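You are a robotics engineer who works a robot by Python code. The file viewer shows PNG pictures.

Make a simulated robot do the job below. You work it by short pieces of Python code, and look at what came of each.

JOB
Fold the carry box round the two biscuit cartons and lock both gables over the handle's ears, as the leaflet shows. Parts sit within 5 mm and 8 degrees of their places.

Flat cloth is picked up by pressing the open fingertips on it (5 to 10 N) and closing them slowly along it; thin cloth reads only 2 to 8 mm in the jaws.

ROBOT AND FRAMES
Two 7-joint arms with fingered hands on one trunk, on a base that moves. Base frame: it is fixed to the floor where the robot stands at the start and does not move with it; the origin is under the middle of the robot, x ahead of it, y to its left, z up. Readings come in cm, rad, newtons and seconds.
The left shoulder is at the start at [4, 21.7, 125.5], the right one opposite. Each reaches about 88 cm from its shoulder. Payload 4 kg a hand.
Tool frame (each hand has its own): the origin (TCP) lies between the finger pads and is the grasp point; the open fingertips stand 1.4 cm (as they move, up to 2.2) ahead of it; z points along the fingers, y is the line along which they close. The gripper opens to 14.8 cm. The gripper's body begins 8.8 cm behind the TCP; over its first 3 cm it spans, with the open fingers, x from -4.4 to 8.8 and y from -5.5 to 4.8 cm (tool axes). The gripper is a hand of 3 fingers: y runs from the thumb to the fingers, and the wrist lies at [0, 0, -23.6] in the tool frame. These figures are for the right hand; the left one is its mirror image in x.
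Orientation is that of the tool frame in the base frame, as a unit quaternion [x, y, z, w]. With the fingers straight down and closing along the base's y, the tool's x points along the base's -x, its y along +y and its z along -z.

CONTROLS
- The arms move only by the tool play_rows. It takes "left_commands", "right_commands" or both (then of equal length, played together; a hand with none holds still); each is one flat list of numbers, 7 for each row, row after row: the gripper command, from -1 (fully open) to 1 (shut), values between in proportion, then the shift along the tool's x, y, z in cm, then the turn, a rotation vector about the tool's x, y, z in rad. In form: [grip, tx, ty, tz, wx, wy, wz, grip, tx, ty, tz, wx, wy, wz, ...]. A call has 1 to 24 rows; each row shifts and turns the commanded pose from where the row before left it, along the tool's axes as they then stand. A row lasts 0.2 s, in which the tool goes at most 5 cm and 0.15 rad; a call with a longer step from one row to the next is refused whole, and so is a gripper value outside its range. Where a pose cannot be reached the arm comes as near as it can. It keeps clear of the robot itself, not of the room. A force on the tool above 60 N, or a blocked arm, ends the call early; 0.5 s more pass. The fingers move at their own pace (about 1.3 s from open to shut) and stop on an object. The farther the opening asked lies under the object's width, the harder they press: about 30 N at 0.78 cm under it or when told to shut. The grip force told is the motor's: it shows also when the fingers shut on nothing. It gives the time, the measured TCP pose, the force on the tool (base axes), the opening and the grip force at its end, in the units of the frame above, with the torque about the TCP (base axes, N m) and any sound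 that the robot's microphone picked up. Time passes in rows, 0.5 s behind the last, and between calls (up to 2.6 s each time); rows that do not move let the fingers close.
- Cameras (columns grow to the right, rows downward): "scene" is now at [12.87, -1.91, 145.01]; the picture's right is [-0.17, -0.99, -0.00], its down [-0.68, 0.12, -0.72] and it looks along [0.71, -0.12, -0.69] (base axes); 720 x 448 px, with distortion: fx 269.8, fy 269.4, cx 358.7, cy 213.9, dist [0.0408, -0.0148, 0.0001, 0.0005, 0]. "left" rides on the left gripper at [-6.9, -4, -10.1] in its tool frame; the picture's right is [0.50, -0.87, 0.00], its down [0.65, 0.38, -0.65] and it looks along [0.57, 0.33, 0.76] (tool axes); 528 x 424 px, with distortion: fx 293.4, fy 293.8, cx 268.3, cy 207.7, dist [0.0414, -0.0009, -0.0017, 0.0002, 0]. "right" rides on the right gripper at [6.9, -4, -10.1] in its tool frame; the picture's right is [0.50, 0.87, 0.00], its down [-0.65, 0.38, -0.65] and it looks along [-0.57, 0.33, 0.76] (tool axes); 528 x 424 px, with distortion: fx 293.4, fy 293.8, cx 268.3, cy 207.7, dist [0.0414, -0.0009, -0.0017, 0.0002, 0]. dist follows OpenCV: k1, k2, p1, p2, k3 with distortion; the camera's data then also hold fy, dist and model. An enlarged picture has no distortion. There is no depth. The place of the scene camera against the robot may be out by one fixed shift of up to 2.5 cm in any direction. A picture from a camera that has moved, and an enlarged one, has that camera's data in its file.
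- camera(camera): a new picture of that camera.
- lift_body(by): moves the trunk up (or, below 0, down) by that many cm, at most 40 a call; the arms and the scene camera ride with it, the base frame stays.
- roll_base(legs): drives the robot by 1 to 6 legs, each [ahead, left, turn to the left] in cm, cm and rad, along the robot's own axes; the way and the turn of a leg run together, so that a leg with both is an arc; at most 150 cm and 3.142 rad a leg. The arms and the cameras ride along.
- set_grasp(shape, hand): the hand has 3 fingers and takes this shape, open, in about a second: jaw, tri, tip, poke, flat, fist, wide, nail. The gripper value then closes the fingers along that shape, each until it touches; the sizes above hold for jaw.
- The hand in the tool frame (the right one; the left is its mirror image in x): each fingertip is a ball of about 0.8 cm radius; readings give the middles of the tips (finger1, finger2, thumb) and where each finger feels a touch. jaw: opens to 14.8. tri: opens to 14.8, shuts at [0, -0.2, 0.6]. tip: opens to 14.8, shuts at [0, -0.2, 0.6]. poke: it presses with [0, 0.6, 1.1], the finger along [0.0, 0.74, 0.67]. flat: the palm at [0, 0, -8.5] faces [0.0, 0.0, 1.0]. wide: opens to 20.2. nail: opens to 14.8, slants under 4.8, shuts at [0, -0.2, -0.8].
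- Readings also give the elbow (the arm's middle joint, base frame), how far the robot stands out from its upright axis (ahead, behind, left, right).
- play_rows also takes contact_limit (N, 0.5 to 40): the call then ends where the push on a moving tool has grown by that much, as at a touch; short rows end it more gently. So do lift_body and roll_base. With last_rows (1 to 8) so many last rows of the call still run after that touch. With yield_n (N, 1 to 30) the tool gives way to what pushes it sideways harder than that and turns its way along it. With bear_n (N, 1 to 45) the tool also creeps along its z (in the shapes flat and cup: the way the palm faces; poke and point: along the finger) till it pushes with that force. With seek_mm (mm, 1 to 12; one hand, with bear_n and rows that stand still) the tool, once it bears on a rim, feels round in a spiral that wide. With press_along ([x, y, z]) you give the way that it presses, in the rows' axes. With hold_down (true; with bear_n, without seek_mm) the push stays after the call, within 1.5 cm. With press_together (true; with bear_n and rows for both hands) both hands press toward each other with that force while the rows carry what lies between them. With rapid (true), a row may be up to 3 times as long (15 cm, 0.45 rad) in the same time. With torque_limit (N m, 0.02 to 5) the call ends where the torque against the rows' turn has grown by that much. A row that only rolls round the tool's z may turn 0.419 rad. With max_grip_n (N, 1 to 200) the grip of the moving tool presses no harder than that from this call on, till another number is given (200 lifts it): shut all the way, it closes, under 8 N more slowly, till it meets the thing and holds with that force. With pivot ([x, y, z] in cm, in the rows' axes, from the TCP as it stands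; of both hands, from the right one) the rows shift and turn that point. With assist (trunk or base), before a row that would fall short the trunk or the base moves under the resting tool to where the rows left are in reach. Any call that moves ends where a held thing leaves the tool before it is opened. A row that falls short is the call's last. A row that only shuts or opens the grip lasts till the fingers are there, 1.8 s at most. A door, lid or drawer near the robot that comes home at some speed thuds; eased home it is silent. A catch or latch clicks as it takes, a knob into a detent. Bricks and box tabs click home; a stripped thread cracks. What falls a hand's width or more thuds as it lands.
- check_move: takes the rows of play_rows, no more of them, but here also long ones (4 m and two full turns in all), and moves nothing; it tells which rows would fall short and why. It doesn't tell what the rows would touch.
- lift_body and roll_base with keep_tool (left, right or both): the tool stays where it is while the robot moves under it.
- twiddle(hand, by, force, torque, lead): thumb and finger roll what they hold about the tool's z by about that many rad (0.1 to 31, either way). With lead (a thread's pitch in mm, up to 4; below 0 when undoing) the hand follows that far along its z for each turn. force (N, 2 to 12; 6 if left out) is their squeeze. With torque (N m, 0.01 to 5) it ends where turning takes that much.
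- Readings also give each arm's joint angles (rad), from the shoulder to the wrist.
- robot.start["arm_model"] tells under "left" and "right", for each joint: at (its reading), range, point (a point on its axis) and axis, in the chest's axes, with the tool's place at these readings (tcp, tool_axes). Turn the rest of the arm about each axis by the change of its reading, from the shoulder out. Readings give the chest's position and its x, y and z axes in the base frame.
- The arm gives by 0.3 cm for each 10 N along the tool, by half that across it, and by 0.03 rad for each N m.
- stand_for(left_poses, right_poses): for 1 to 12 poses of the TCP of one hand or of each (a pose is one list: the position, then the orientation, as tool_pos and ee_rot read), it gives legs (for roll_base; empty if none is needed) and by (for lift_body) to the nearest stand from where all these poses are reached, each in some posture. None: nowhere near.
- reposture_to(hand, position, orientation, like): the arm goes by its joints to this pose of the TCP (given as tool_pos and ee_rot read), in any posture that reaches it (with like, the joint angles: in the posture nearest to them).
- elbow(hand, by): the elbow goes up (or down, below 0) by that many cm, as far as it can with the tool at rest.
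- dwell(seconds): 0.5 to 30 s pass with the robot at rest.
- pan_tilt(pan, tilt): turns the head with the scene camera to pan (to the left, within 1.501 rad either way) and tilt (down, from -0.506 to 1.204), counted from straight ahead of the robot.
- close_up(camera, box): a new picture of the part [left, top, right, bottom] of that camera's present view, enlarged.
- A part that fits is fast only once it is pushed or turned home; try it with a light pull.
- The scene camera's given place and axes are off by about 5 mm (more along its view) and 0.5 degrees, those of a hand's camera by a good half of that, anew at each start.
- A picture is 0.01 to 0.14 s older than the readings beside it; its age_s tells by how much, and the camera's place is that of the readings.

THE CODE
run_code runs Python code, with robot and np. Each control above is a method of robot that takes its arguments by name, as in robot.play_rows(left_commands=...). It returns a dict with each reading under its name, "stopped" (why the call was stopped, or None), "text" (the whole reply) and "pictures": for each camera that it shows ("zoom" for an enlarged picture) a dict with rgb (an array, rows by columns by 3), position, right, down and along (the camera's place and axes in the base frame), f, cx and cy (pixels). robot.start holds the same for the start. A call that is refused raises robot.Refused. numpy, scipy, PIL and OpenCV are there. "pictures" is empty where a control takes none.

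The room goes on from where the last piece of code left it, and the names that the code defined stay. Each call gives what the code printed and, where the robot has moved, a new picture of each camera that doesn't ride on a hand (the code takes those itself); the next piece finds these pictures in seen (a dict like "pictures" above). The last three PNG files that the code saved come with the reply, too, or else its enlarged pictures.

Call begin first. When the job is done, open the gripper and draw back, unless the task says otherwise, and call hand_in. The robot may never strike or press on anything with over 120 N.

Request:
begin()

```text
The code runs in /workdir/runs/start0.
time_s: 0.0
left_tool_pos: [54.12, 3.77, 111.12]
left_ee_rot: [-0.002, 1.0, -0.001, -0.001]
left_wrist_force: [0.9, 0.8, -0.1]
left_moment: [-0.01, 0.03, -0.02]
left_grip_width: 14.79
left_grip_force: 0.2
left_shape: jaw
left_fingertips: [[-7.08, 4.2, 0.59], [7.16, 4.13, 0.68], [0.01, -8.24, 0.67]]
left_joint angles: [1.71, 0.255, -1.484, 1.4, -2.187, 2.115, -1.136]
left_elbow: [39.91, 28.12, 130.94]
right_tool_pos: [42.74, -30.03, 113.3]
right_ee_rot: [0.0, 1.0, 0.001, 0.0]
right_wrist_force: [0.8, 0.7, 0.4]
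right_moment: [-0.03, -0.02, 0.01]
right_grip_width: 14.78
right_grip_force: 0.2
right_shape: jaw
right_fingertips: [[7.11, 4.13, 0.66], [-7.09, 4.15, 0.57], [-0.08, -8.26, 0.61]]
right_joint angles: [1.737, 1.014, -1.391, 1.991, -2.199, 2.302, 1.742]
right_elbow: [25.43, -51.29, 129.75]
trunk travel left (down, up): [-42.5, 8.1]
robot x, y, heading: [0.27, -0.11, -0.002]
stands out: [63.5, 27.6, 34.5, 58.4]
chest position: [0.68, -0.2, 125.4]
chest axes: [[1.0, 0.0, -0.0047], [0.0, 1.0, 0.0013], [0.0047, -0.0013, 1.0]]
head pan, tilt: [-0.168, 0.757]
at 0 s; pictures: scene
```

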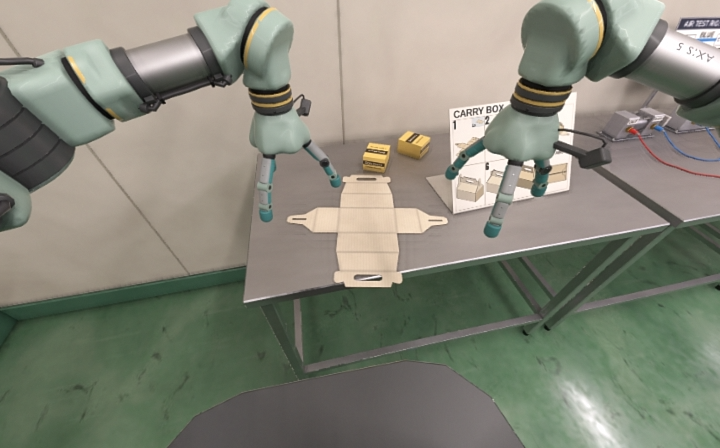

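```python
from PIL import Image
import json
def sv(p,name):
    Image.fromarray(p['rgb']).save(name)
r=robot.close_up(camera='scene',box=[270,120,470,300]); sv(r['pictures']['zoom'],'a.png'); print(r['text'])
r=robot.close_up(camera='scene',box=[430,80,600,225]); sv(r['pictures']['zoom'],'b.png')
r=robot.camera(camera='right'); sv(r['pictures']['right'],'c.png'); print(r['text'])
print(robot.start.keys()); print(robot.start['arm_model'])
print({k:v for k,v in robot.start['pictures']['scene'].items() if k!='rgb'})
```

```text
2.51 times; it has an f, cx and cy of its own
taken
dict_keys(['stopped', 'text', 'time_s', 'left_tool_pos', 'left_ee_rot', 'left_wrist_force', 'left_moment', 'left_grip_width', 'left_grip_force', 'left_shape', 'left_fingertips', 'left_joint angles', 'left_elbow', 'right_tool_pos', 'right_ee_rot', 'right_wrist_force', 'right_moment', 'right_grip_width', 'right_grip_force', 'right_shape', 'right_fingertips', 'right_joint angles', 'right_elbow', 'trunk travel left (down, up)', 'robot x, y, heading', 'stands out', 'chest position', 'chest axes', 'head pan, tilt', 'pictures', 'arm_model'])
{'left': {'at': [1.70972, 0.25464, -1.48423, 1.39958, -2.18672, 2.11534, -1.13569], 'range': [[-1.15192, 2.96706], [-0.40143, 2.56563], [-2.56563, 2.56563], [0.03491, 2.51327], [-2.86234, 2.86234], [-2.86234, 2.86234], [-3.00197, 3.00197]], 'point': [[3.41, 14.81, 0.08], [3.41, 21.82, 0.07], [13.9, 24.58, 1.58], [39.1, 28.13, 5.49], [45.33, 21.31, 7.12], [52.81, 4.18, 9.85], [52.86, 4.16, 4.35]], 'axis': [[0.0, -1.0, 0.0013], [-0.1432, 0.0013, 0.9897], [-0.9578, -0.2521, -0.1382], [0.1642, -0.0849, -0.9828], [-0.3957, 0.907, -0.1445], [0.3586, 0.7877, 0.5009], [-0.0088, 0.0031, 1.0]], 'slides': [False, False, False, False, False, False, False], 'tcp': [53.01, 4.1, -13.72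], 'tool_axes': [[-1.0, -0.0026, -0.0087], [-0.0026, 1.0, -0.0031], [0.0088, -0.0031, -1.0]]}, 'right': {'at': [1.7373, 1.01369, -1.39033, 1.99107, -2.19877, 2.30157, 1.74131], 'range': [[-1.15192, 2.96706], [-0.40143, 2.56563], [-2.56563, 2.56563], [0.03491, 2.51327], [-2.86234, 2.86234], [-2.86234, 2.86234], [-3.00197, 3.00197]], 'point': [[3.41, -14.48, 0.12], [3.41, -21.49, 0.13], [9.12, -30.79, 1.13], [24.82, -50.92, 4.41], [31.76, -45.31, 7.31], [41.41, -29.79, 12.09], [41.45, -29.8, 6.6]], 'axis': [[0.0, -1.0, 0.0013], [0.1703, -0.0013, -0.9854], [0.521, -0.8487, 0.0912], [-0.3176, -0.0936, 0.9436], [0.5107, 0.8216, 0.2534], [-0.1428, 0.8526, -0.5026], [0.0084, -0.0015, -1.0]], 'slides': [False, False, False, False, False, False, False], 'tcp': [41.61, -29.82, -11.47], 'tool_axes': [[-1.0, 0.0, -0.0084], [0.0, 1.0, -0.0015], [0.0084, -0.0015, -1.0]]}}
{'position': array([ 12.87,  -1.91, 145.01]), 'right': array([-1.662e-01, -9.861e-01, -5.000e-04]), 'down': array([-0.681 ,  0.1152, -0.7232]), 'along': array([ 0.7132, -0.1199, -0.6907]), 'f': 269.8, 'cx': 358.7, 'cy': 213.9, 'fy': 269.4, 'dist': array([ 0.0408, -0.0148,  0.0001,  0.0005,  0.    ]), 'model': 'radial', 'age_s': 0.051}
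at 0 s; pictures: a.png, b.png, c.png
```

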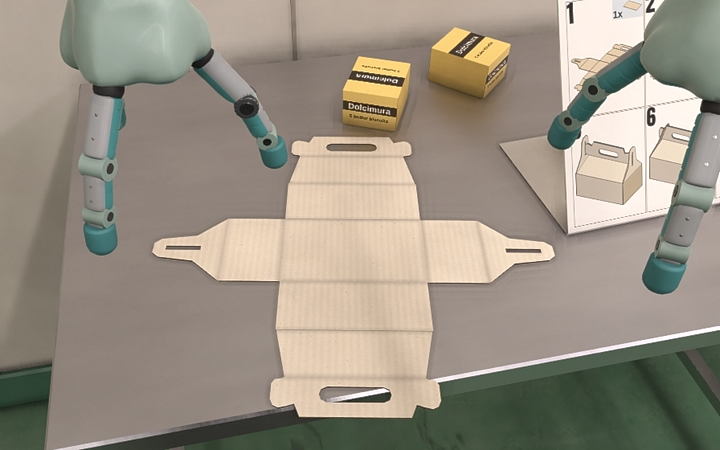

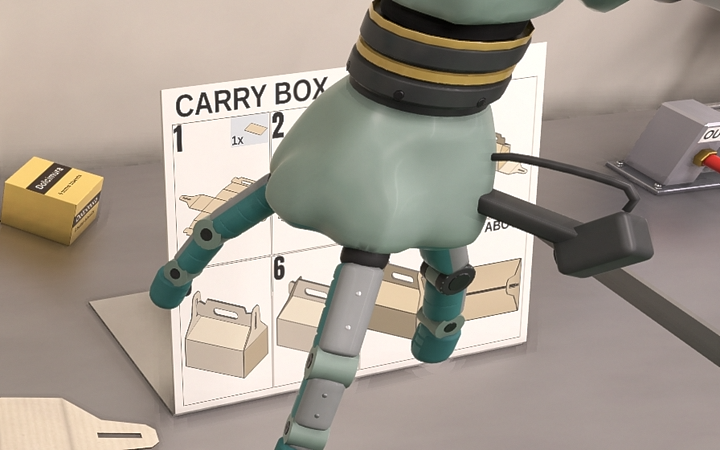

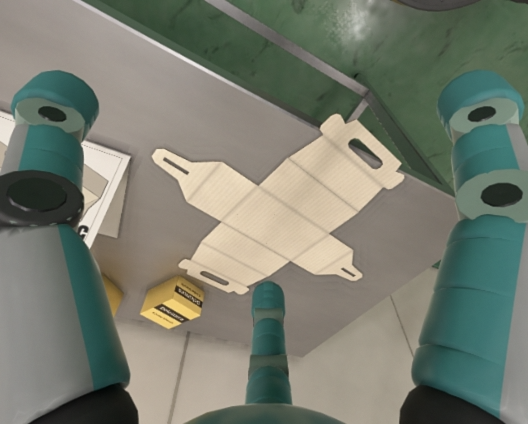

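```python
from scipy.spatial.transform import Rotation as Rot, Slerp
import cv2
np.set_printoptions(precision=2,suppress=True,linewidth=160)
S={'last':robot.start}
G={'left':-1.0,'right':-1.0}
def upd(r):
    if 'left_tool_pos' in r: S['last']=r
    return r
def pose(h):
    r=S['last']; return np.array(r[h+'_tool_pos'],float), Rot.from_quat(r[h+'_ee_rot'])
def brief(r=None):
    r=r or S['last']
    print('t',r['time_s'],'stopped',r.get('stopped'))
    for h in('left','right'):
        R=Rot.from_quat(r[h+'_ee_rot']).as_matrix()
        print(' ',h,np.array(r[h+'_tool_pos']),'y',R[:,1],'z',R[:,2],'F',np.array(r[h+'_wrist_force']),'w',r[h+'_grip_width'],'gf',r[h+'_grip_force'])
    for l in r['text'].split('\n'):
        if any(k in l for k in('sound','touch','short','click','heard')): print('  *',l)
def rows_path(p0,R0,wps,g0,step=4.0,astep=0.13):
    # wps: list of (p,R,g)
    rows=[]
    for (p1,R1,g1) in wps:
        p1=np.array(p1,float)
        ang=(R0.inv()*R1).magnitude()
        n=max(1,int(np.ceil(max(np.linalg.norm(p1-p0)/step,ang/astep))))
        rv=(R0.inv()*R1).as_rotvec()
        pc,Rc=p0,R0
        for i in range(1,n+1):
            pn=p0+(p1-p0)*i/n; Rn=R0*Rot.from_rotvec(rv*i/n)
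            rows.append([g1]+list(Rc.inv().apply(pn-pc))+list((Rc.inv()*Rn).as_rotvec()))
            pc,Rc=pn,Rn
        p0,R0=p1,R1
    return rows
def play(L=None,Rr=None,**kw):
    n=max(len(L or []),len(Rr or []))
    def pad(X,h):
        if X is None: return None
        X=list(X)
        while len(X)<n: X.append([X[-1][0],0,0,0,0,0,0])
        return X
    L=pad(L,'left');Rr=pad(Rr,'right')
    for i in range(0,n,24):
        a={}
        if L: a['left_commands']=[float(v) for row in L[i:i+24] for v in row]; G['left']=L[i:i+24][-1][0]
        if Rr: a['right_commands']=[float(v) for row in Rr[i:i+24] for v in row]; G['right']=Rr[i:i+24][-1][0]
        r=upd(robot.play_rows(**a,**kw))
        if r['stopped']: print('STOP',r['stopped']); break
    return r
def go(h,p=None,R=None,g=None,step=4.0,astep=0.13,**kw):
    p0,R0=pose(h)
    rows=rows_path(p0,R0,[(p0 if p is None else p,R0 if R is None else R,G[h] if g is None else g)],G[h],step,astep)
    return play(rows,None,**kw) if h=='left' else play(None,rows,**kw)
def ori(z,y):
    z=np.array(z,float);z/=np.linalg.norm(z);y=np.array(y,float);y-=z*(y@z);y/=np.linalg.norm(y)
    return Rot.from_matrix(np.c_[np.cross(y,z),y,z])
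def ray(c,u,v):
    f=c['f'];fy=c.get('fy',f)
    K=np.array([[f,0,c['cx']],[0,fy,c['cy']],[0,0,1]])
    d=c.get('dist',None)
    if d is None: x,y=(u-c['cx'])/f,(v-c['cy'])/fy
    else: x,y=cv2.undistortPoints(np.array([[[u,v]]],float),K,np.array(d,float))[0,0]
    w=x*np.array(c['right'])+y*np.array(c['down'])+np.array(c['along'])
    return np.array(c['position'],float),w/np.linalg.norm(w)
def onz(c,u,v,z):
    o,w=ray(c,u,v); return o+w*(z-o[2])/w[2]
def tri(obs):
    A=np.zeros((3,3));b=np.zeros(3);rs=[ray(*o) for o in obs]
    for o,w in rs:
        M=np.eye(3)-np.outer(w,w);A+=M;b+=M@o
    p=np.linalg.solve(A,b)
    return p,[round(float(np.linalg.norm(np.cross(p-o,w))),2) for o,w in rs]
def proj(c,P):
    P=np.atleast_2d(np.array(P,float))-np.array(c['position'])
    X=np.c_[P@np.array(c['right']),P@np.array(c['down']),P@np.array(c['along'])]
    f=c['f'];K=np.array([[f,0,c['cx']],[0,c.get('fy',f),c['cy']],[0,0,1]])
    d=c.get('dist',None); d=np.zeros(5) if d is None else np.array(d,float)
    return cv2.projectPoints(X,np.zeros(3),np.zeros(3),K,d)[0][:,0]
def cam(n,name=None,scale=1):
    p=robot.camera(camera=n)['pictures'][n]
    if name:
        im=Image.fromarray(p['rgb'])
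        if scale!=1: im=im.resize((int(im.width*scale),int(im.height*scale)),Image.LANCZOS)
        im.save(name)
    return p
def zoom(n,box,name=None):
    p=robot.close_up(camera=n,box=[int(b) for b in box])['pictures']['zoom']
    if name: sv(p,name)
    return p
R0c=cam('right'); S0=robot.start['pictures']['scene']; L0c=cam('left')
r=go('right',[30,-45,113]); brief()
z=zoom('scene',[440,85,585,220],'a.png')
sv(L0c,'b.png')
```

```text
t 2.4 stopped None
  left [ 54.12   3.78 111.14] y [-0.  1. -0.] z [-0. -0. -1.] F [ 0.3  0.5 -0.7] w 14.79 gf 0.1
  right [ 29.84 -44.95 112.91] y [0. 1. 0.] z [ 0.  0. -1.] F [ 0.2 -0.6 -1.1] w 14.78 gf 0.0
at 2 s; pictures: scene, a.png, b.png
```

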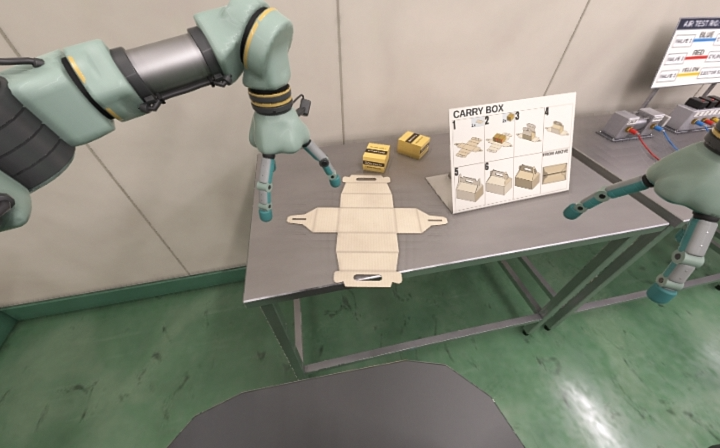

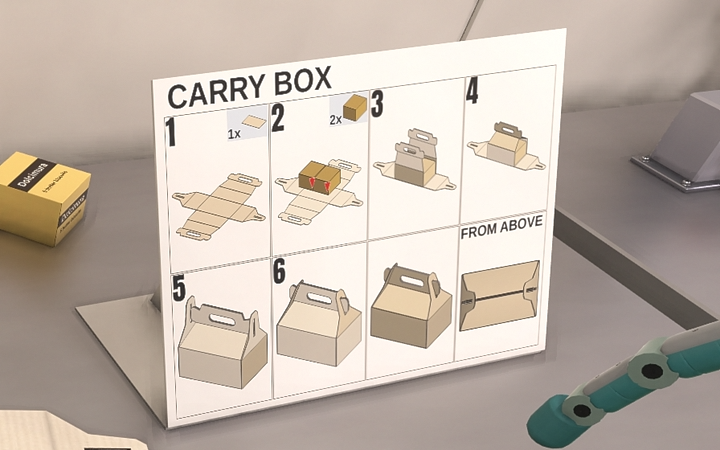

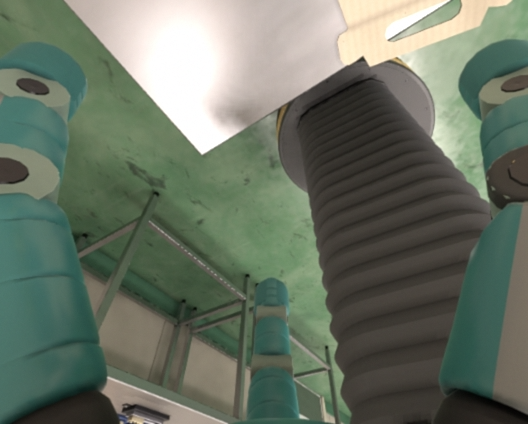

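```python
z=zoom('scene',[450,105,520,165],'a.png')
z=zoom('scene',[508,100,578,160],'b.png')
z=zoom('scene',[450,150,575,212],'c.png')
```

```text
at 2 s; pictures: a.png, b.png, c.png
```

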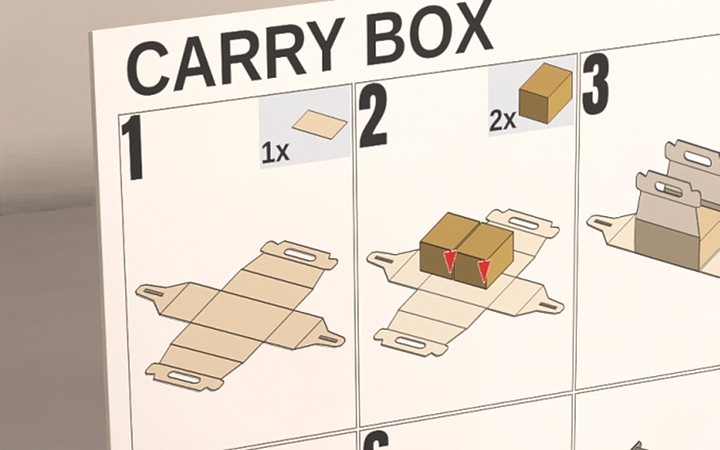

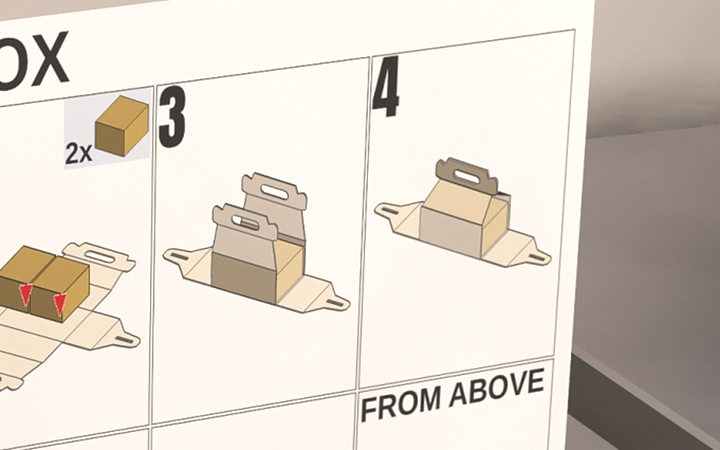

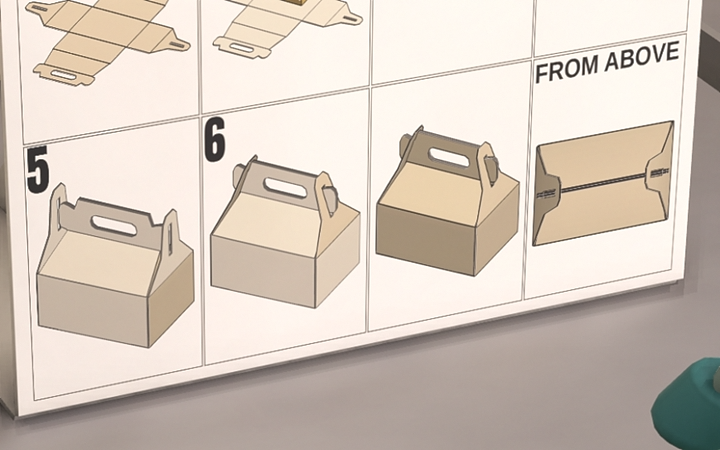

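```python
Z1=zoom('scene',[280,165,456,295],'a.png')
Image.fromarray(R0c['rgb'][90:340,130:430]).resize((1200,1000),Image.LANCZOS).save('b.png')
print({k:v for k,v in Z1.items() if k!='rgb'}, Z1['rgb'].shape)
print({k:v for k,v in R0c.items() if k!='rgb'})
```

```text
{'position': array([ 12.75,  -1.98, 145.02]), 'right': array([-0.17, -0.99, -0.  ]), 'down': array([-0.68,  0.12, -0.72]), 'along': array([ 0.71, -0.12, -0.69]), 'f': 935.3, 'cx': 328.2, 'cy': 169.5, 'age_s': 0.03} (450, 720, 3)
{'position': array([ 35.69, -34.09, 123.61]), 'right': array([-0.5 ,  0.87,  0.  ]), 'down': array([0.66, 0.38, 0.65]), 'along': array([ 0.57,  0.33, -0.76]), 'f': 293.4, 'cx': 268.3, 'cy': 207.7, 'fy': 293.8, 'dist': array([ 0.04, -0.  , -0.  ,  0.  ,  0.  ]), 'model': 'radial', 'age_s': 0.027}
at 2 s; pictures: a.png, b.png
```

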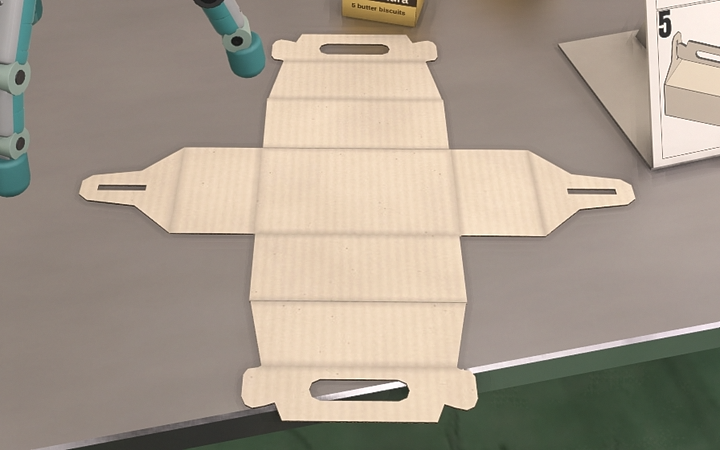

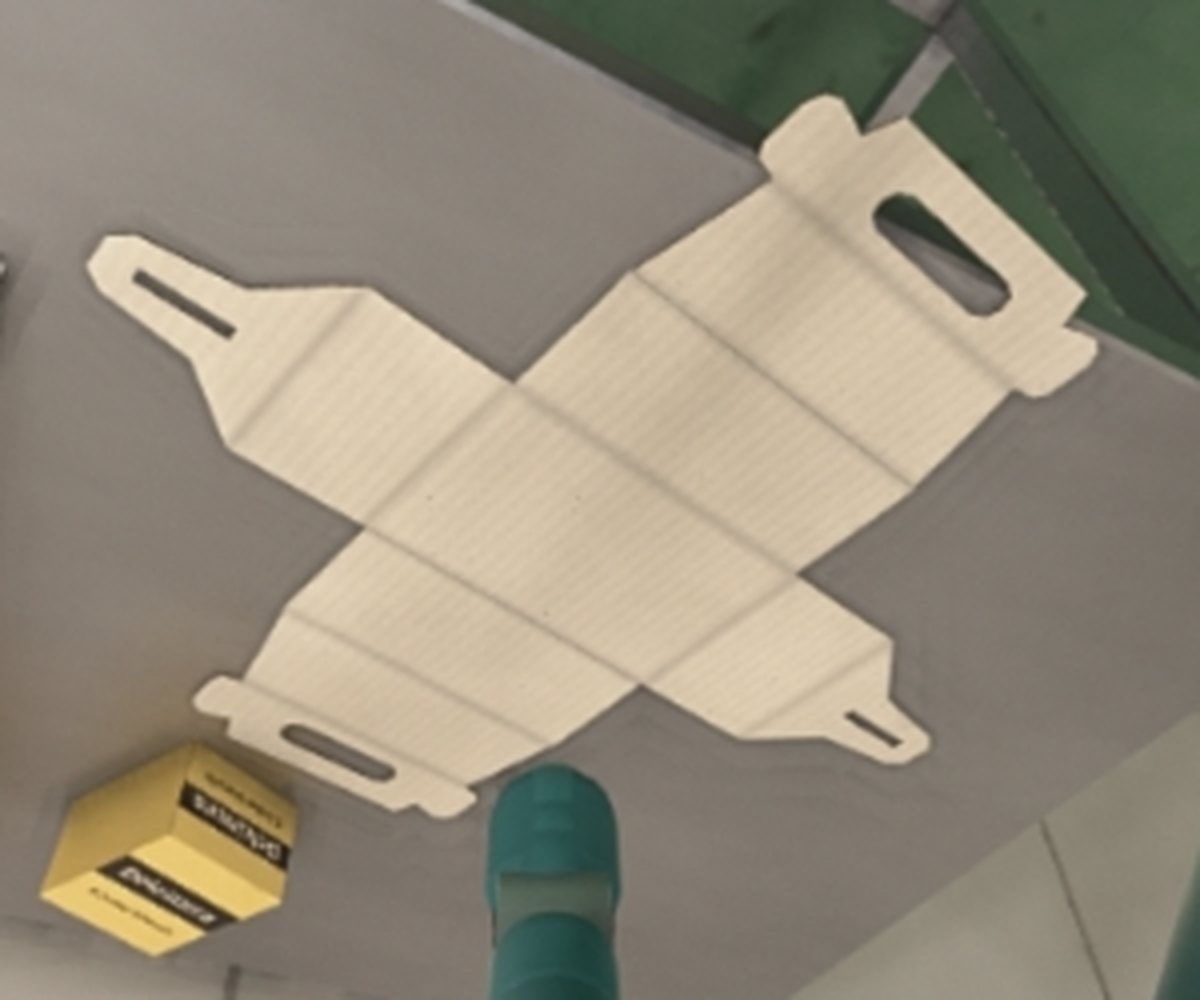

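```python
def rc(u,v): return (R0c,130+(u+.5)/4-.5,90+(v+.5)/4-.5)
pts={'base_nr':((461,236),(515,383)),'base_fr':((450,149),(364,527)),'base_fl':((264,148),(642,685)),'base_nl':((254,234),(797,574)),
'wr_n':((545,236),(371,288)),'wr_f':((528,150),(227,445)),'wl_n':((170,233),(893,641)),'wl_f':((184,147),(738,739)),
'nw_r':((467,302),(634,271)),'nw_l':((249,300),(914,487)),'fw_r':((443,99),(286,605)),
'nh_r':((438,422),(906,117)),'nh_l':((281,421),(1086,294)),'slotR_out':((616,191),(135,275)),'slotR_in':((568,191),(235,333)),'slotL_out':((98,187),(899,744)),'slotL_in':((146,187),(846,713))}
for k,(a,b) in pts.items():
    print(k,*tri([(Z1,*a),rc(*b)]))
```

```text
base_nr [ 60.92 -21.5   87.56] [1.2, 1.2]
base_fr [ 71.61 -23.34  87.05] [1.33, 1.33]
base_fl [74.89 -6.72 86.78] [1.3, 1.3]
base_nl [64.67 -4.78 86.67] [1.27, 1.27]
wr_n [ 59.44 -28.13  88.03] [1.17, 1.17]
wr_f [ 69.83 -30.11  87.45] [1.38, 1.38]
wl_n [66.09  2.15 86.56] [1.23, 1.23]
wl_f [76.61  0.48 86.38] [1.36, 1.36]
nw_r [ 54.27 -20.2   87.68] [1.14, 1.14]
nw_l [57.91 -3.71 86.64] [1.24, 1.24]
fw_r [ 78.44 -24.42  86.94] [1.53, 1.53]
nh_r [ 44.98 -15.56  87.36] [0.95, 0.95]
nh_l [47.19 -4.84 86.66] [1.02, 1.02]
slotR_out [ 62.92 -35.53  88.44] [1.23, 1.23]
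slotR_in [ 63.85 -31.67  88.06] [1.28, 1.28]
slotL_out [72.65  8.18 86.37] [1.36, 1.36]
slotL_in [71.94  4.02 86.39] [1.34, 1.34]
at 2 s; pictures: none, as the robot has not moved
```

```python
CAMT={'right':dict(p=np.array([6.9,-4,-10.1]),r=np.array([.5,.866,0]),a=np.array([-.57,.33,.76])),
      'left':dict(p=np.array([-6.9,-4,-10.1]),r=np.array([.5,-.866,0]),a=np.array([.57,.33,.76]))}
for u,v in [(244,302),(400,272),(665,225),(253,180),(340,145),(600,116)]:
    print(onz(S0,u,v,87))
Rd=Rot.from_quat([0,1,0,0])
print(robot.check_move(right_commands=[float(v) for row in rows_path(*pose('right'),[([55,-28,112],Rd,-1)],-1,100,3) for v in row])['text'])
r=go('left',[45,25,113]); brief()
r=go('right',[55,-28,110]); brief()
C1=cam('right','a.png',2)
```

```text
[48.17 18.96 87.  ]
[ 49.98 -18.75  87.  ]
[ 53.37 -98.8   87.  ]
[96.32 22.24 87.  ]
[115.83 -11.2   87.  ]
[ 120.91 -138.07   87.  ]
every row is in reach
right fingertips at the last pose, as now bent (base frame): [[47.9, -23.9, 111.7], [62.1, -23.9, 111.8], [55.0, -36.2, 111.8]]
t 4.8 stopped None
  left [ 44.77  25.04 113.13] y [-0.  1. -0.] z [-0. -0. -1.] F [0.1 0.5 0.3] w 14.79 gf 0.1
  right [ 29.99 -45.   113.03] y [0. 1. 0.] z [ 0.  0. -1.] F [ 0.4 -0.5 -0.1] w 14.78 gf 0.1
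t 7.6 stopped None
  left [ 44.72  25.04 113.07] y [-0.  1. -0.] z [-0. -0. -1.] F [0.3 0.6 0.9] w 14.79 gf 0.0
  right [ 55.02 -28.12 110.09] y [0. 1. 0.] z [ 0.  0. -1.] F [-0.6  0.2  0.7] w 14.78 gf 0.1
at 8 s; pictures: scene, a.png
```

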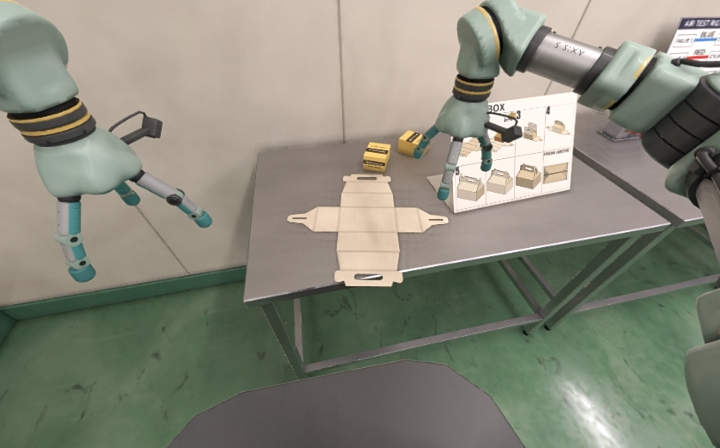

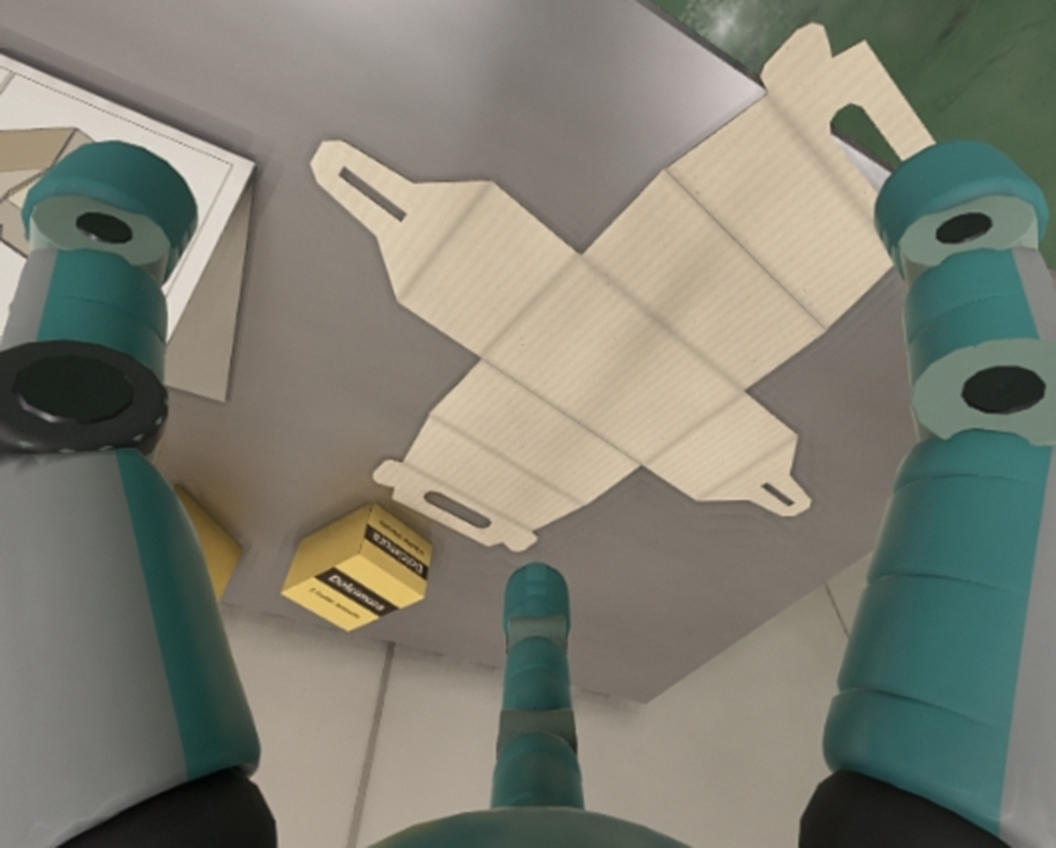

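```python
r=go('right',[45,-35,116]); 
# left hand: thumb toward +y? first test its reach
RL=ori([0,0,-1],[0,-1,0])
RL2=ori([0,0,-1],[1,0,0])
for R_ in (RL,RL2,ori([0,0,-1],[0.7,-0.7,0]),ori([0,0,-1],[-1,0,0])):
    print(robot.check_move(left_commands=[float(v) for row in rows_path(*pose('left'),[([58,5,112],R_,-1)],-1,100,1.5) for v in row])['text'])
brief()
```

```text
every row is in reach
left fingertips at the last pose, as now bent (base frame): [[50.9, 1.0, 111.2], [65.1, 1.0, 111.2], [58.0, 13.3, 111.2]]
every row is in reach
left fingertips at the last pose, as now bent (base frame): [[62.1, -2.0, 111.2], [62.1, 12.2, 111.2], [49.8, 5.1, 111.2]]
left hand would fall short: row 2 (row 2: joint 7 at its end (1 is at the shoulder); short by 4.8 cm and 0.471 rad; another posture of the arm reaches the last pose; with assist the robot looks for a place from which the rows are in reach)
left fingertips at the last pose, as now bent (base frame): [[55.9, -2.8, 111.2], [66.0, 7.2, 111.2], [52.2, 10.9, 111.2]]
every row is in reach
left fingertips at the last pose, as now bent (base frame): [[53.9, 12.2, 111.2], [53.9, -2.0, 111.2], [66.2, 5.1, 111.2]]
t 9.0 stopped None
  left [ 44.75  25.07 113.31] y [-0.  1. -0.] z [-0. -0. -1.] F [0.6 0.  0.5] w 14.79 gf 0.1
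  right [ 45.04 -35.11 116.2 ] y [0. 1. 0.] z [ 0.  0. -1.] F [-1.2 -0.6 -0.3] w 14.78 gf 0.1
at 9 s; pictures: scene
```

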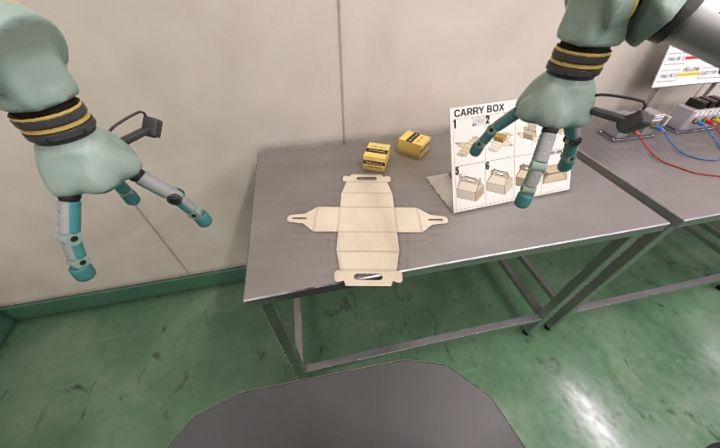

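```python
r=go('left',[50,15,113],ori([0,0,-1],[-1,0,0]))
r=go('left',[56,3,108],ori([0,0,-1],[0,-1,0])); brief(); print(r['left_joint angles'])
C2=cam('left','a.png',2)
```

```text
t 15.3 stopped None
  left [ 55.97   3.08 108.24] y [ 0. -1.  0.] z [ 0.  0. -1.] F [ 0.5 -0.5 -0.1] w 14.79 gf 0.1
  right [ 44.79 -35.15 116.36] y [0. 1. 0.] z [ 0.  0. -1.] F [ 0.6  0.3 -1. ] w 14.78 gf 0.0
[1.548, 0.195, -1.304, 1.307, -2.498, 2.286, 1.838]
at 15 s; pictures: scene, a.png
```

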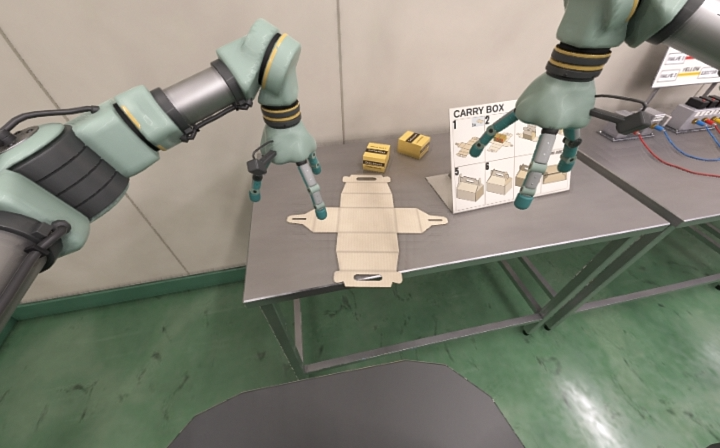

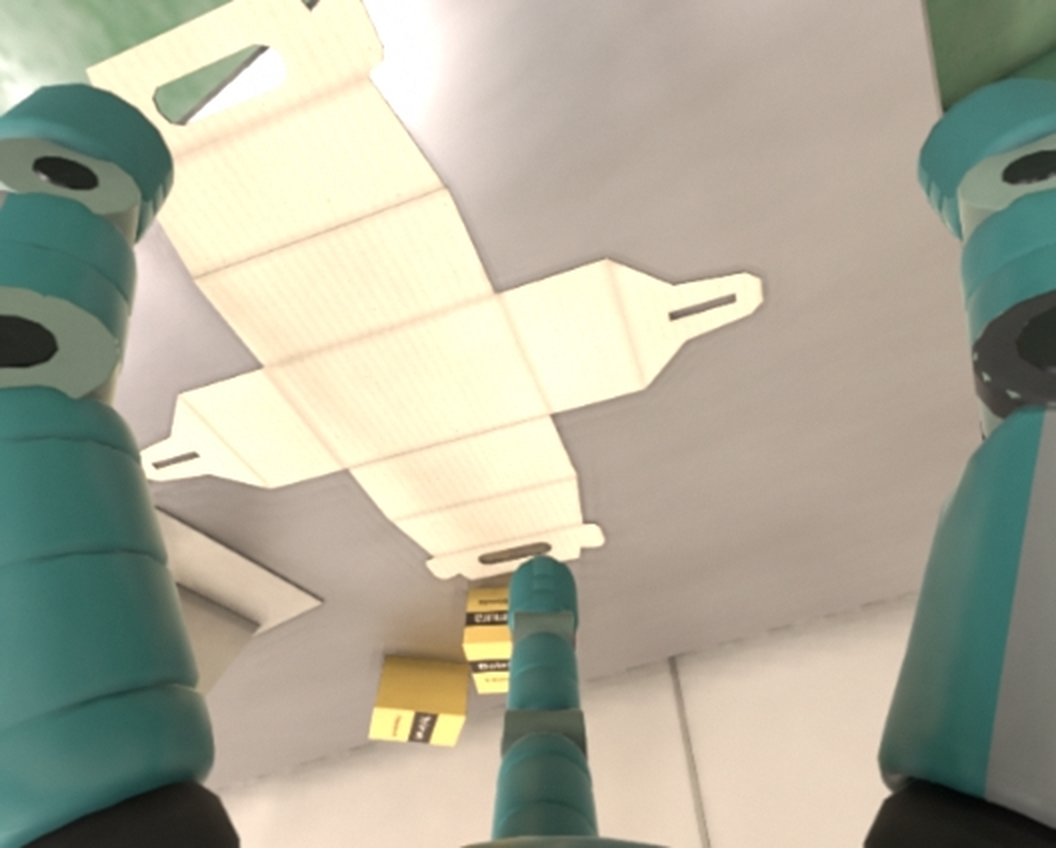

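```python
def h2(c,u,v): return (c,(u+.5)/2-.5,(v+.5)/2-.5)
o1={'base_nr':(582,253),'base_fr':(481,358),'base_fl':(641,465),'base_nl':(747,391),'wr_n':(494,181),'wr_f':(398,300),'wl_n':(798,436),'wl_f':(697,499),'nw_r':(666,169),'nw_l':(827,331),'fw_r':(431,413),'nh_r':(865,40),'slotR_out':(342,171),'slotR_in':(404,217),'slotL_out':(792,504),'slotL_in':(763,484)}
o2={'base_nr':(263,368),'base_fr':(347,468),'base_fl':(551,414),'base_nl':(497,293),'wr_n':(179,394),'wr_f':(271,488),'wl_n':(608,259),'wl_f':(645,389),'nw_r':(194,278),'nw_l':(446,187),'fw_r':(394,520),'nh_r':(87,69),'slotR_out':(154,465),'slotR_in':(198,455),'slotL_out':(735,297),'slotL_in':(670,316)}
P={}
for k in o1:
    p,e=tri([rc(*pts[k][1]),h2(C1,*o1[k]),h2(C2,*o2[k])]);P[k]=p;print(k,p,e)
from scipy.optimize import least_squares
def f(d):
    c=dict(Z1);c['position']=Z1['position']+d
    return np.concatenate([proj(c,P[k])[0]-np.array(pts[k][0]) for k in P])
s=least_squares(f,np.zeros(3));print(s.x,np.abs(s.fun).max())
```

```text
base_nr [ 60.8  -21.34  85.43] [0.11, 0.06, 0.16]
base_fr [ 71.26 -23.28  85.27] [0.14, 0.07, 0.21]
base_fl [74.55 -6.39 85.08] [0.15, 0.07, 0.19]
base_nl [64.02 -4.45 85.2 ] [0.18, 0.07, 0.21]
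wr_n [ 59.6  -28.16  85.43] [0.13, 0.1, 0.22]
wr_f [ 69.86 -30.19  85.25] [0.08, 0.04, 0.13]
wl_n [65.52  2.57 85.05] [0.16, 0.05, 0.22]
wl_f [75.75  0.6  85.06] [0.19, 0.1, 0.1]
nw_r [ 54.1  -19.89  85.29] [0.12, 0.14, 0.26]
nw_l [57.2  -3.38 85.19] [0.15, 0.15, 0.29]
fw_r [ 78.25 -24.29  85.  ] [0.05, 0.04, 0.03]
nh_r [ 44.4  -15.09  85.28] [0.18, 0.16, 0.33]
slotR_out [ 63.51 -35.94  85.36] [0.16, 0.11, 0.27]
slotR_in [ 64.23 -31.89  85.44] [0.03, 0.08, 0.1]
slotL_out [71.89  8.42 85.  ] [0.15, 0.02, 0.17]
slotL_in [71.25  4.34 84.91] [0.19, 0.05, 0.23]
[-1.58  0.11 -2.36] 3.1260480963739354
at 15 s; pictures: none, as the robot has not moved
```

```python
SOFF=s.x.copy()
def fix(c):
    c=dict(c);c['position']=np.array(c['position'])+SOFF;return c
BC=np.mean([P[k] for k in('base_nr','base_fr','base_fl','base_nl')],0)
vv=P['slotL_out']-P['slotR_out'];TH=np.arctan2(vv[1],vv[0])-np.pi/2
print(BC,np.degrees(TH))
def B(u,v,z,C=None,th=None):
    C=BC if C is None else C; th=TH if th is None else th
    return np.array([C[0]+u*np.cos(th)-v*np.sin(th),C[1]+u*np.sin(th)+v*np.cos(th),z])
def toB(p):
    d=np.array(p)[:2]-BC[:2];return np.array([d[0]*np.cos(TH)+d[1]*np.sin(TH),-d[0]*np.sin(TH)+d[1]*np.cos(TH),p[2]])
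def rect(c,z,ur,vr,s=20,name=None,grid=True):
    us=np.arange(ur[1],ur[0],-1/s);vs=np.arange(vr[1],vr[0],-1/s)
    V,U=np.meshgrid(vs,us)
    X=BC[0]+U*np.cos(TH)-V*np.sin(TH);Y=BC[1]+U*np.sin(TH)+V*np.cos(TH)
    px=proj(c,np.c_[X.ravel(),Y.ravel(),np.full(X.size,z)]).reshape(*X.shape,2).astype(np.float32)
    im=cv2.remap(c['rgb'],px[...,0],px[...,1],cv2.INTER_CUBIC)
    if grid:
        for u in range(int(np.ceil(ur[0])),int(ur[1])+1):
            y=int(round((ur[1]-u)*s)); cv2.line(im,(0,y),(14 if u%5==0 else 6,y),(255,0,0),1)
            if u%5==0: cv2.putText(im,str(u),(16,y+4),0,.45,(255,0,0),1)
        for v in range(int(np.ceil(vr[0])),int(vr[1])+1):
            x=int(round((vr[1]-v)*s)); cv2.line(im,(x,0),(x,14 if v%5==0 else 6),(255,0,0),1)
            if v%5==0: cv2.putText(im,str(v),(x-6,28),0,.45,(255,0,0),1)
    if name: Image.fromarray(im).save(name)
    return im
rect(fix(Z1),85.2,(-26,26),(-26,26),20,'a.png')
rect(C1,85.2,(-26,26),(-26,26),20,'b.png');
```

```text
[ 67.66 -13.86  85.25] -10.692214339633876
at 15 s; pictures: a.png, b.png
```

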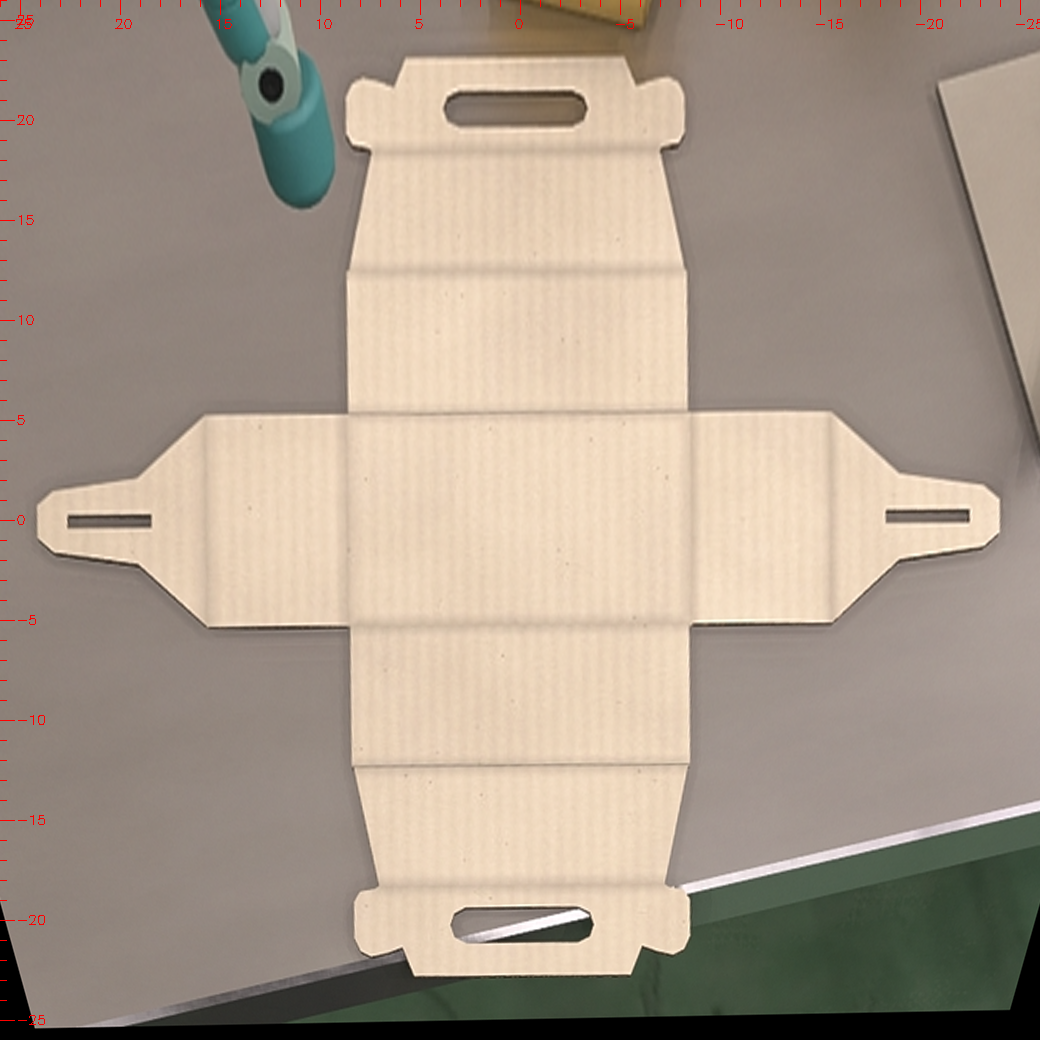

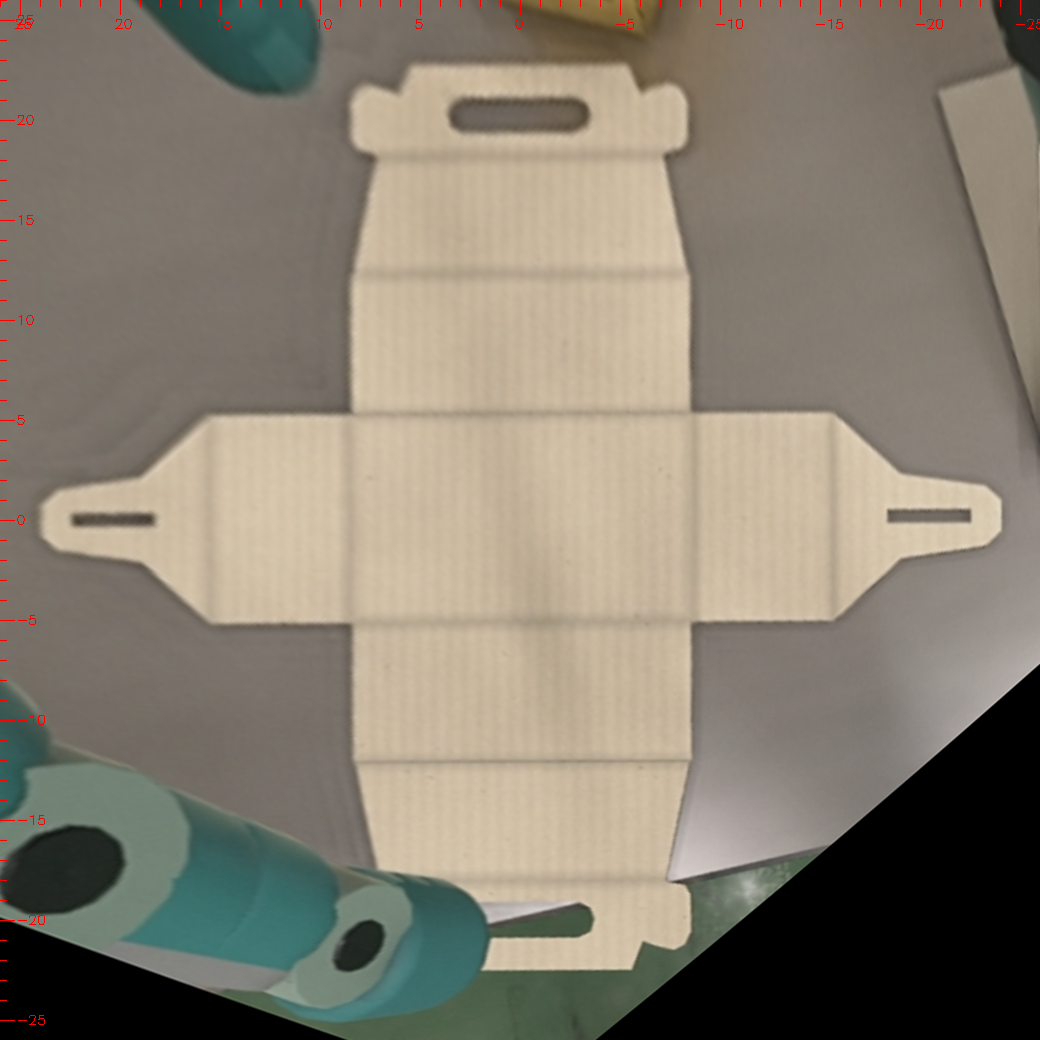

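```python
def grip(h,g,n=1,**kw):
    rows=[[g,0,0,0,0,0,0]]*n
    return play(rows,None,**kw) if h=='left' else play(None,rows,**kw)
def shape(h,s):
    G[h]=-1.0
    return upd(robot.set_grasp(shape=s,hand=h))
r=go('left',[48,15,115])
r=go('right',[42,-12,118],ori([0.3,1,-0.2],[0,0,1]) ,step=4) if False else None
for sh in('jaw','tri','tip','nail'):
    shape('right',sh);print(sh)
    for g in(-1,-0.5,0,0.25,0.5,0.75,0.9,1):
        r=grip('right',g,2);print(g,r['right_grip_width'],np.array(r['right_fingertips']).ravel(),r['right_grip_force'])
print(r['text'])
```

```text
jaw
-1 14.78 [ 7.11  4.13  0.66 -7.09  4.15  0.57 -0.08 -8.26  0.61] 0.0
-0.5 10.82 [ 5.47  3.22  0.71 -5.45  3.16  0.62 -0.05 -6.43  0.61] 0.1
0 7.41 [ 4.    2.2   0.62 -3.89  2.24  0.56  0.05 -4.48  0.59] 0.0
0.25 5.53 [ 3.02  1.86  0.58 -2.93  1.86  0.61  0.09 -3.49  0.57] 0.0
0.5 3.59 [ 2.07  1.22  0.53 -2.08  1.21  0.45 -0.1  -2.31  0.48] 0.1
0.75 1.8 [ 1.37  0.81  0.6  -1.38  0.82  0.62  0.05 -1.66  0.62] 0.1
0.9 0.91 [ 0.58  0.39  0.29 -0.55  0.33  0.33  0.03 -0.81  0.39] 0.1
1 0.01 [ 0.43  0.39  0.58 -0.52  0.43  0.56  0.04 -0.44  0.53] 30.5
tri
-1 14.68 [ 7.05  4.14  0.6  -7.11  4.11  0.59  0.01 -8.2   0.58] 0.1
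-0.5 10.85 [ 5.36  3.14  0.59 -5.43  3.23  0.6  -0.02 -6.38  0.62] 0.1
0 7.35 [ 3.85  2.27  0.57 -3.88  2.22  0.6  -0.05 -4.5   0.59] 0.0
0.25 5.43 [ 2.96  1.8   0.59 -3.06  1.76  0.64 -0.03 -3.46  0.6 ] 0.1
0.5 3.61 [ 2.26  1.26  0.51 -2.15  1.24  0.57  0.01 -2.66  0.66] 0.0
0.75 1.83 [ 1.17  0.68  0.31 -1.24  0.69  0.45  0.02 -1.52  0.51] 0.1
0.9 0.72 [ 0.92  0.57  0.65 -0.99  0.51  0.6  -0.08 -1.1   0.6 ] 0.0
1 0.01 [ 0.48  0.27  0.66 -0.49  0.33  0.6   0.06 -0.42  0.62] 30.0
tip
-1 14.72 [ 7.06  4.12  0.59 -7.11  4.18  0.64  0.04 -8.21  0.6 ] 0.2
-0.5 10.67 [ 5.48  3.24  0.61 -5.49  3.12  0.68  0.   -6.36  0.64] 0.1
0 7.32 [ 3.78  2.2   0.58 -3.86  2.17  0.66  0.01 -4.59  0.67] 0.1
0.25 5.5 [ 3.19  1.66  0.63 -3.06  1.84  0.55  0.   -3.51  0.58] 0.0
0.5 3.62 [ 1.98  1.16  0.37 -2.    1.1   0.35  0.01 -2.26  0.52] 0.1
0.75 1.82 [ 1.31  0.74  0.52 -1.2   0.69  0.56  0.02 -1.55  0.48] 0.0
0.9 0.69 [ 0.75  0.41  0.37 -0.69  0.45  0.45  0.   -0.83  0.53] 0.1
1 0.0 [ 0.55  0.26  0.49 -0.55  0.28  0.45  0.06 -0.46  0.59] 30.6
nail
-1 14.81 [ 7.05  4.04  0.62 -7.14  4.12  0.62  0.03 -8.17  0.6 ] 0.0
-0.5 10.95 [ 5.52  3.21  0.6  -5.48  3.15  0.58  0.01 -6.38  0.59] 0.0
0 7.25 [ 3.81  2.27  0.62 -3.92  2.25  0.65  0.02 -4.5   0.68] 0.1
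0.25 5.39 [ 2.98  1.69 -0.32 -2.99  1.67 -0.38 -0.01 -3.59 -0.33] 0.1
0.5 3.64 [ 2.19  1.31 -0.85 -2.2   1.19 -0.84 -0.04 -2.64 -0.88] 0.0
0.75 1.77 [ 1.43  0.81 -0.95 -1.36  0.81 -0.87 -0.04 -1.73 -0.78] 0.1
0.9 0.69 [ 0.86  0.55 -0.88 -0.88  0.48 -0.8  -0.07 -1.01 -0.84] 0.1
1 0.01 [ 0.54  0.28 -0.89 -0.53  0.21 -0.92  0.05 -0.53 -0.93] 29.7
time_s: 61.5
left_tool_pos: [47.9, 15.08, 115.04]
left_ee_rot: [1.0, 0.0, -0.002, 0.001]
left_wrist_force: [-0.6, 0.1, -0.3]
left_mean force: [-0.12, -0.12, 0.01]
left_moment: [-0.03, -0.01, -0.01]
left_grip_width: 14.79
left_grip_force: 0.2
left_shape: jaw
left_fingertips: [[-7.08, 4.2, 0.59], [7.16, 4.13, 0.68], [0.01, -8.24, 0.67]]
left_joint angles: [1.681, 0.578, -1.297, 1.777, -2.311, 2.393, 1.904]
left_elbow: [35.94, 39.05, 130.17]
right_tool_pos: [44.83, -35.12, 116.27]
right_ee_rot: [0.0, 1.0, 0.001, 0.0]
right_wrist_force: [0.1, -0.2, 0.8]
right_mean force: [-0.13, 0.16, -0.07]
right_moment: [0.01, 0.0, 0.0]
right_grip_width: 0.01
right_grip_force: 29.7
right_shape: nail
right_fingertips: [[0.54, 0.28, -0.89], [-0.53, 0.21, -0.92], [0.05, -0.53, -0.93]]
right_joint angles: [1.861, 1.058, -1.494, 1.819, -2.218, 2.346, 1.497]
right_elbow: [23.75, -51.95, 131.9]
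right joints allow a turn about the tool's z of: [1.745, -4.538]
trunk travel left (down, up): [-42.5, 8.1]
robot x, y, heading: [0.27, -0.11, -0.002]
stands out: [56.2, 27.6, 46.2, 59.1]
chest position: [0.54, -0.07, 125.73]
chest axes: [[1.0, 0.0, -0.0044], [0.0, 1.0, 0.0009], [0.0044, -0.0009, 1.0]]
head pan, tilt: [-0.168, 0.757]
at 62 s; pictures: scene
```

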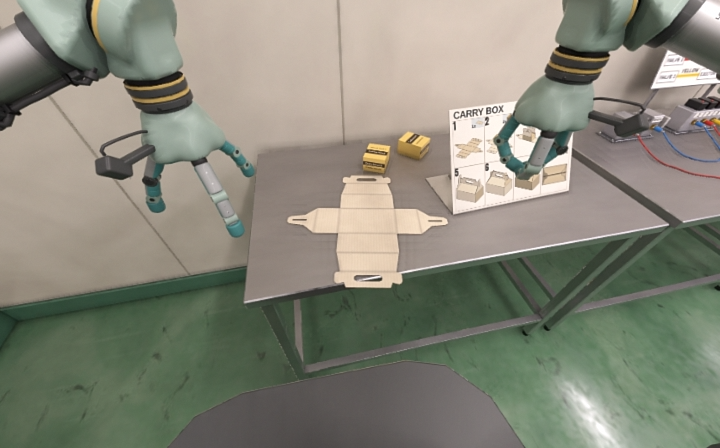

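```python
r=grip('right',0.35,2); print(r['right_grip_width'],r['right_fingertips'])
zoom('scene',[480,90,600,195],'a.png')
cam('right','b.png',2)
zoom('scene',[345,120,445,185],'c.png')
```

```text
4.87 [[2.79, 1.55, -0.78], [-2.7, 1.51, -0.83], [0.0, -3.18, -0.89]]
at 63 s; pictures: scene, a.png, b.png, c.png
```

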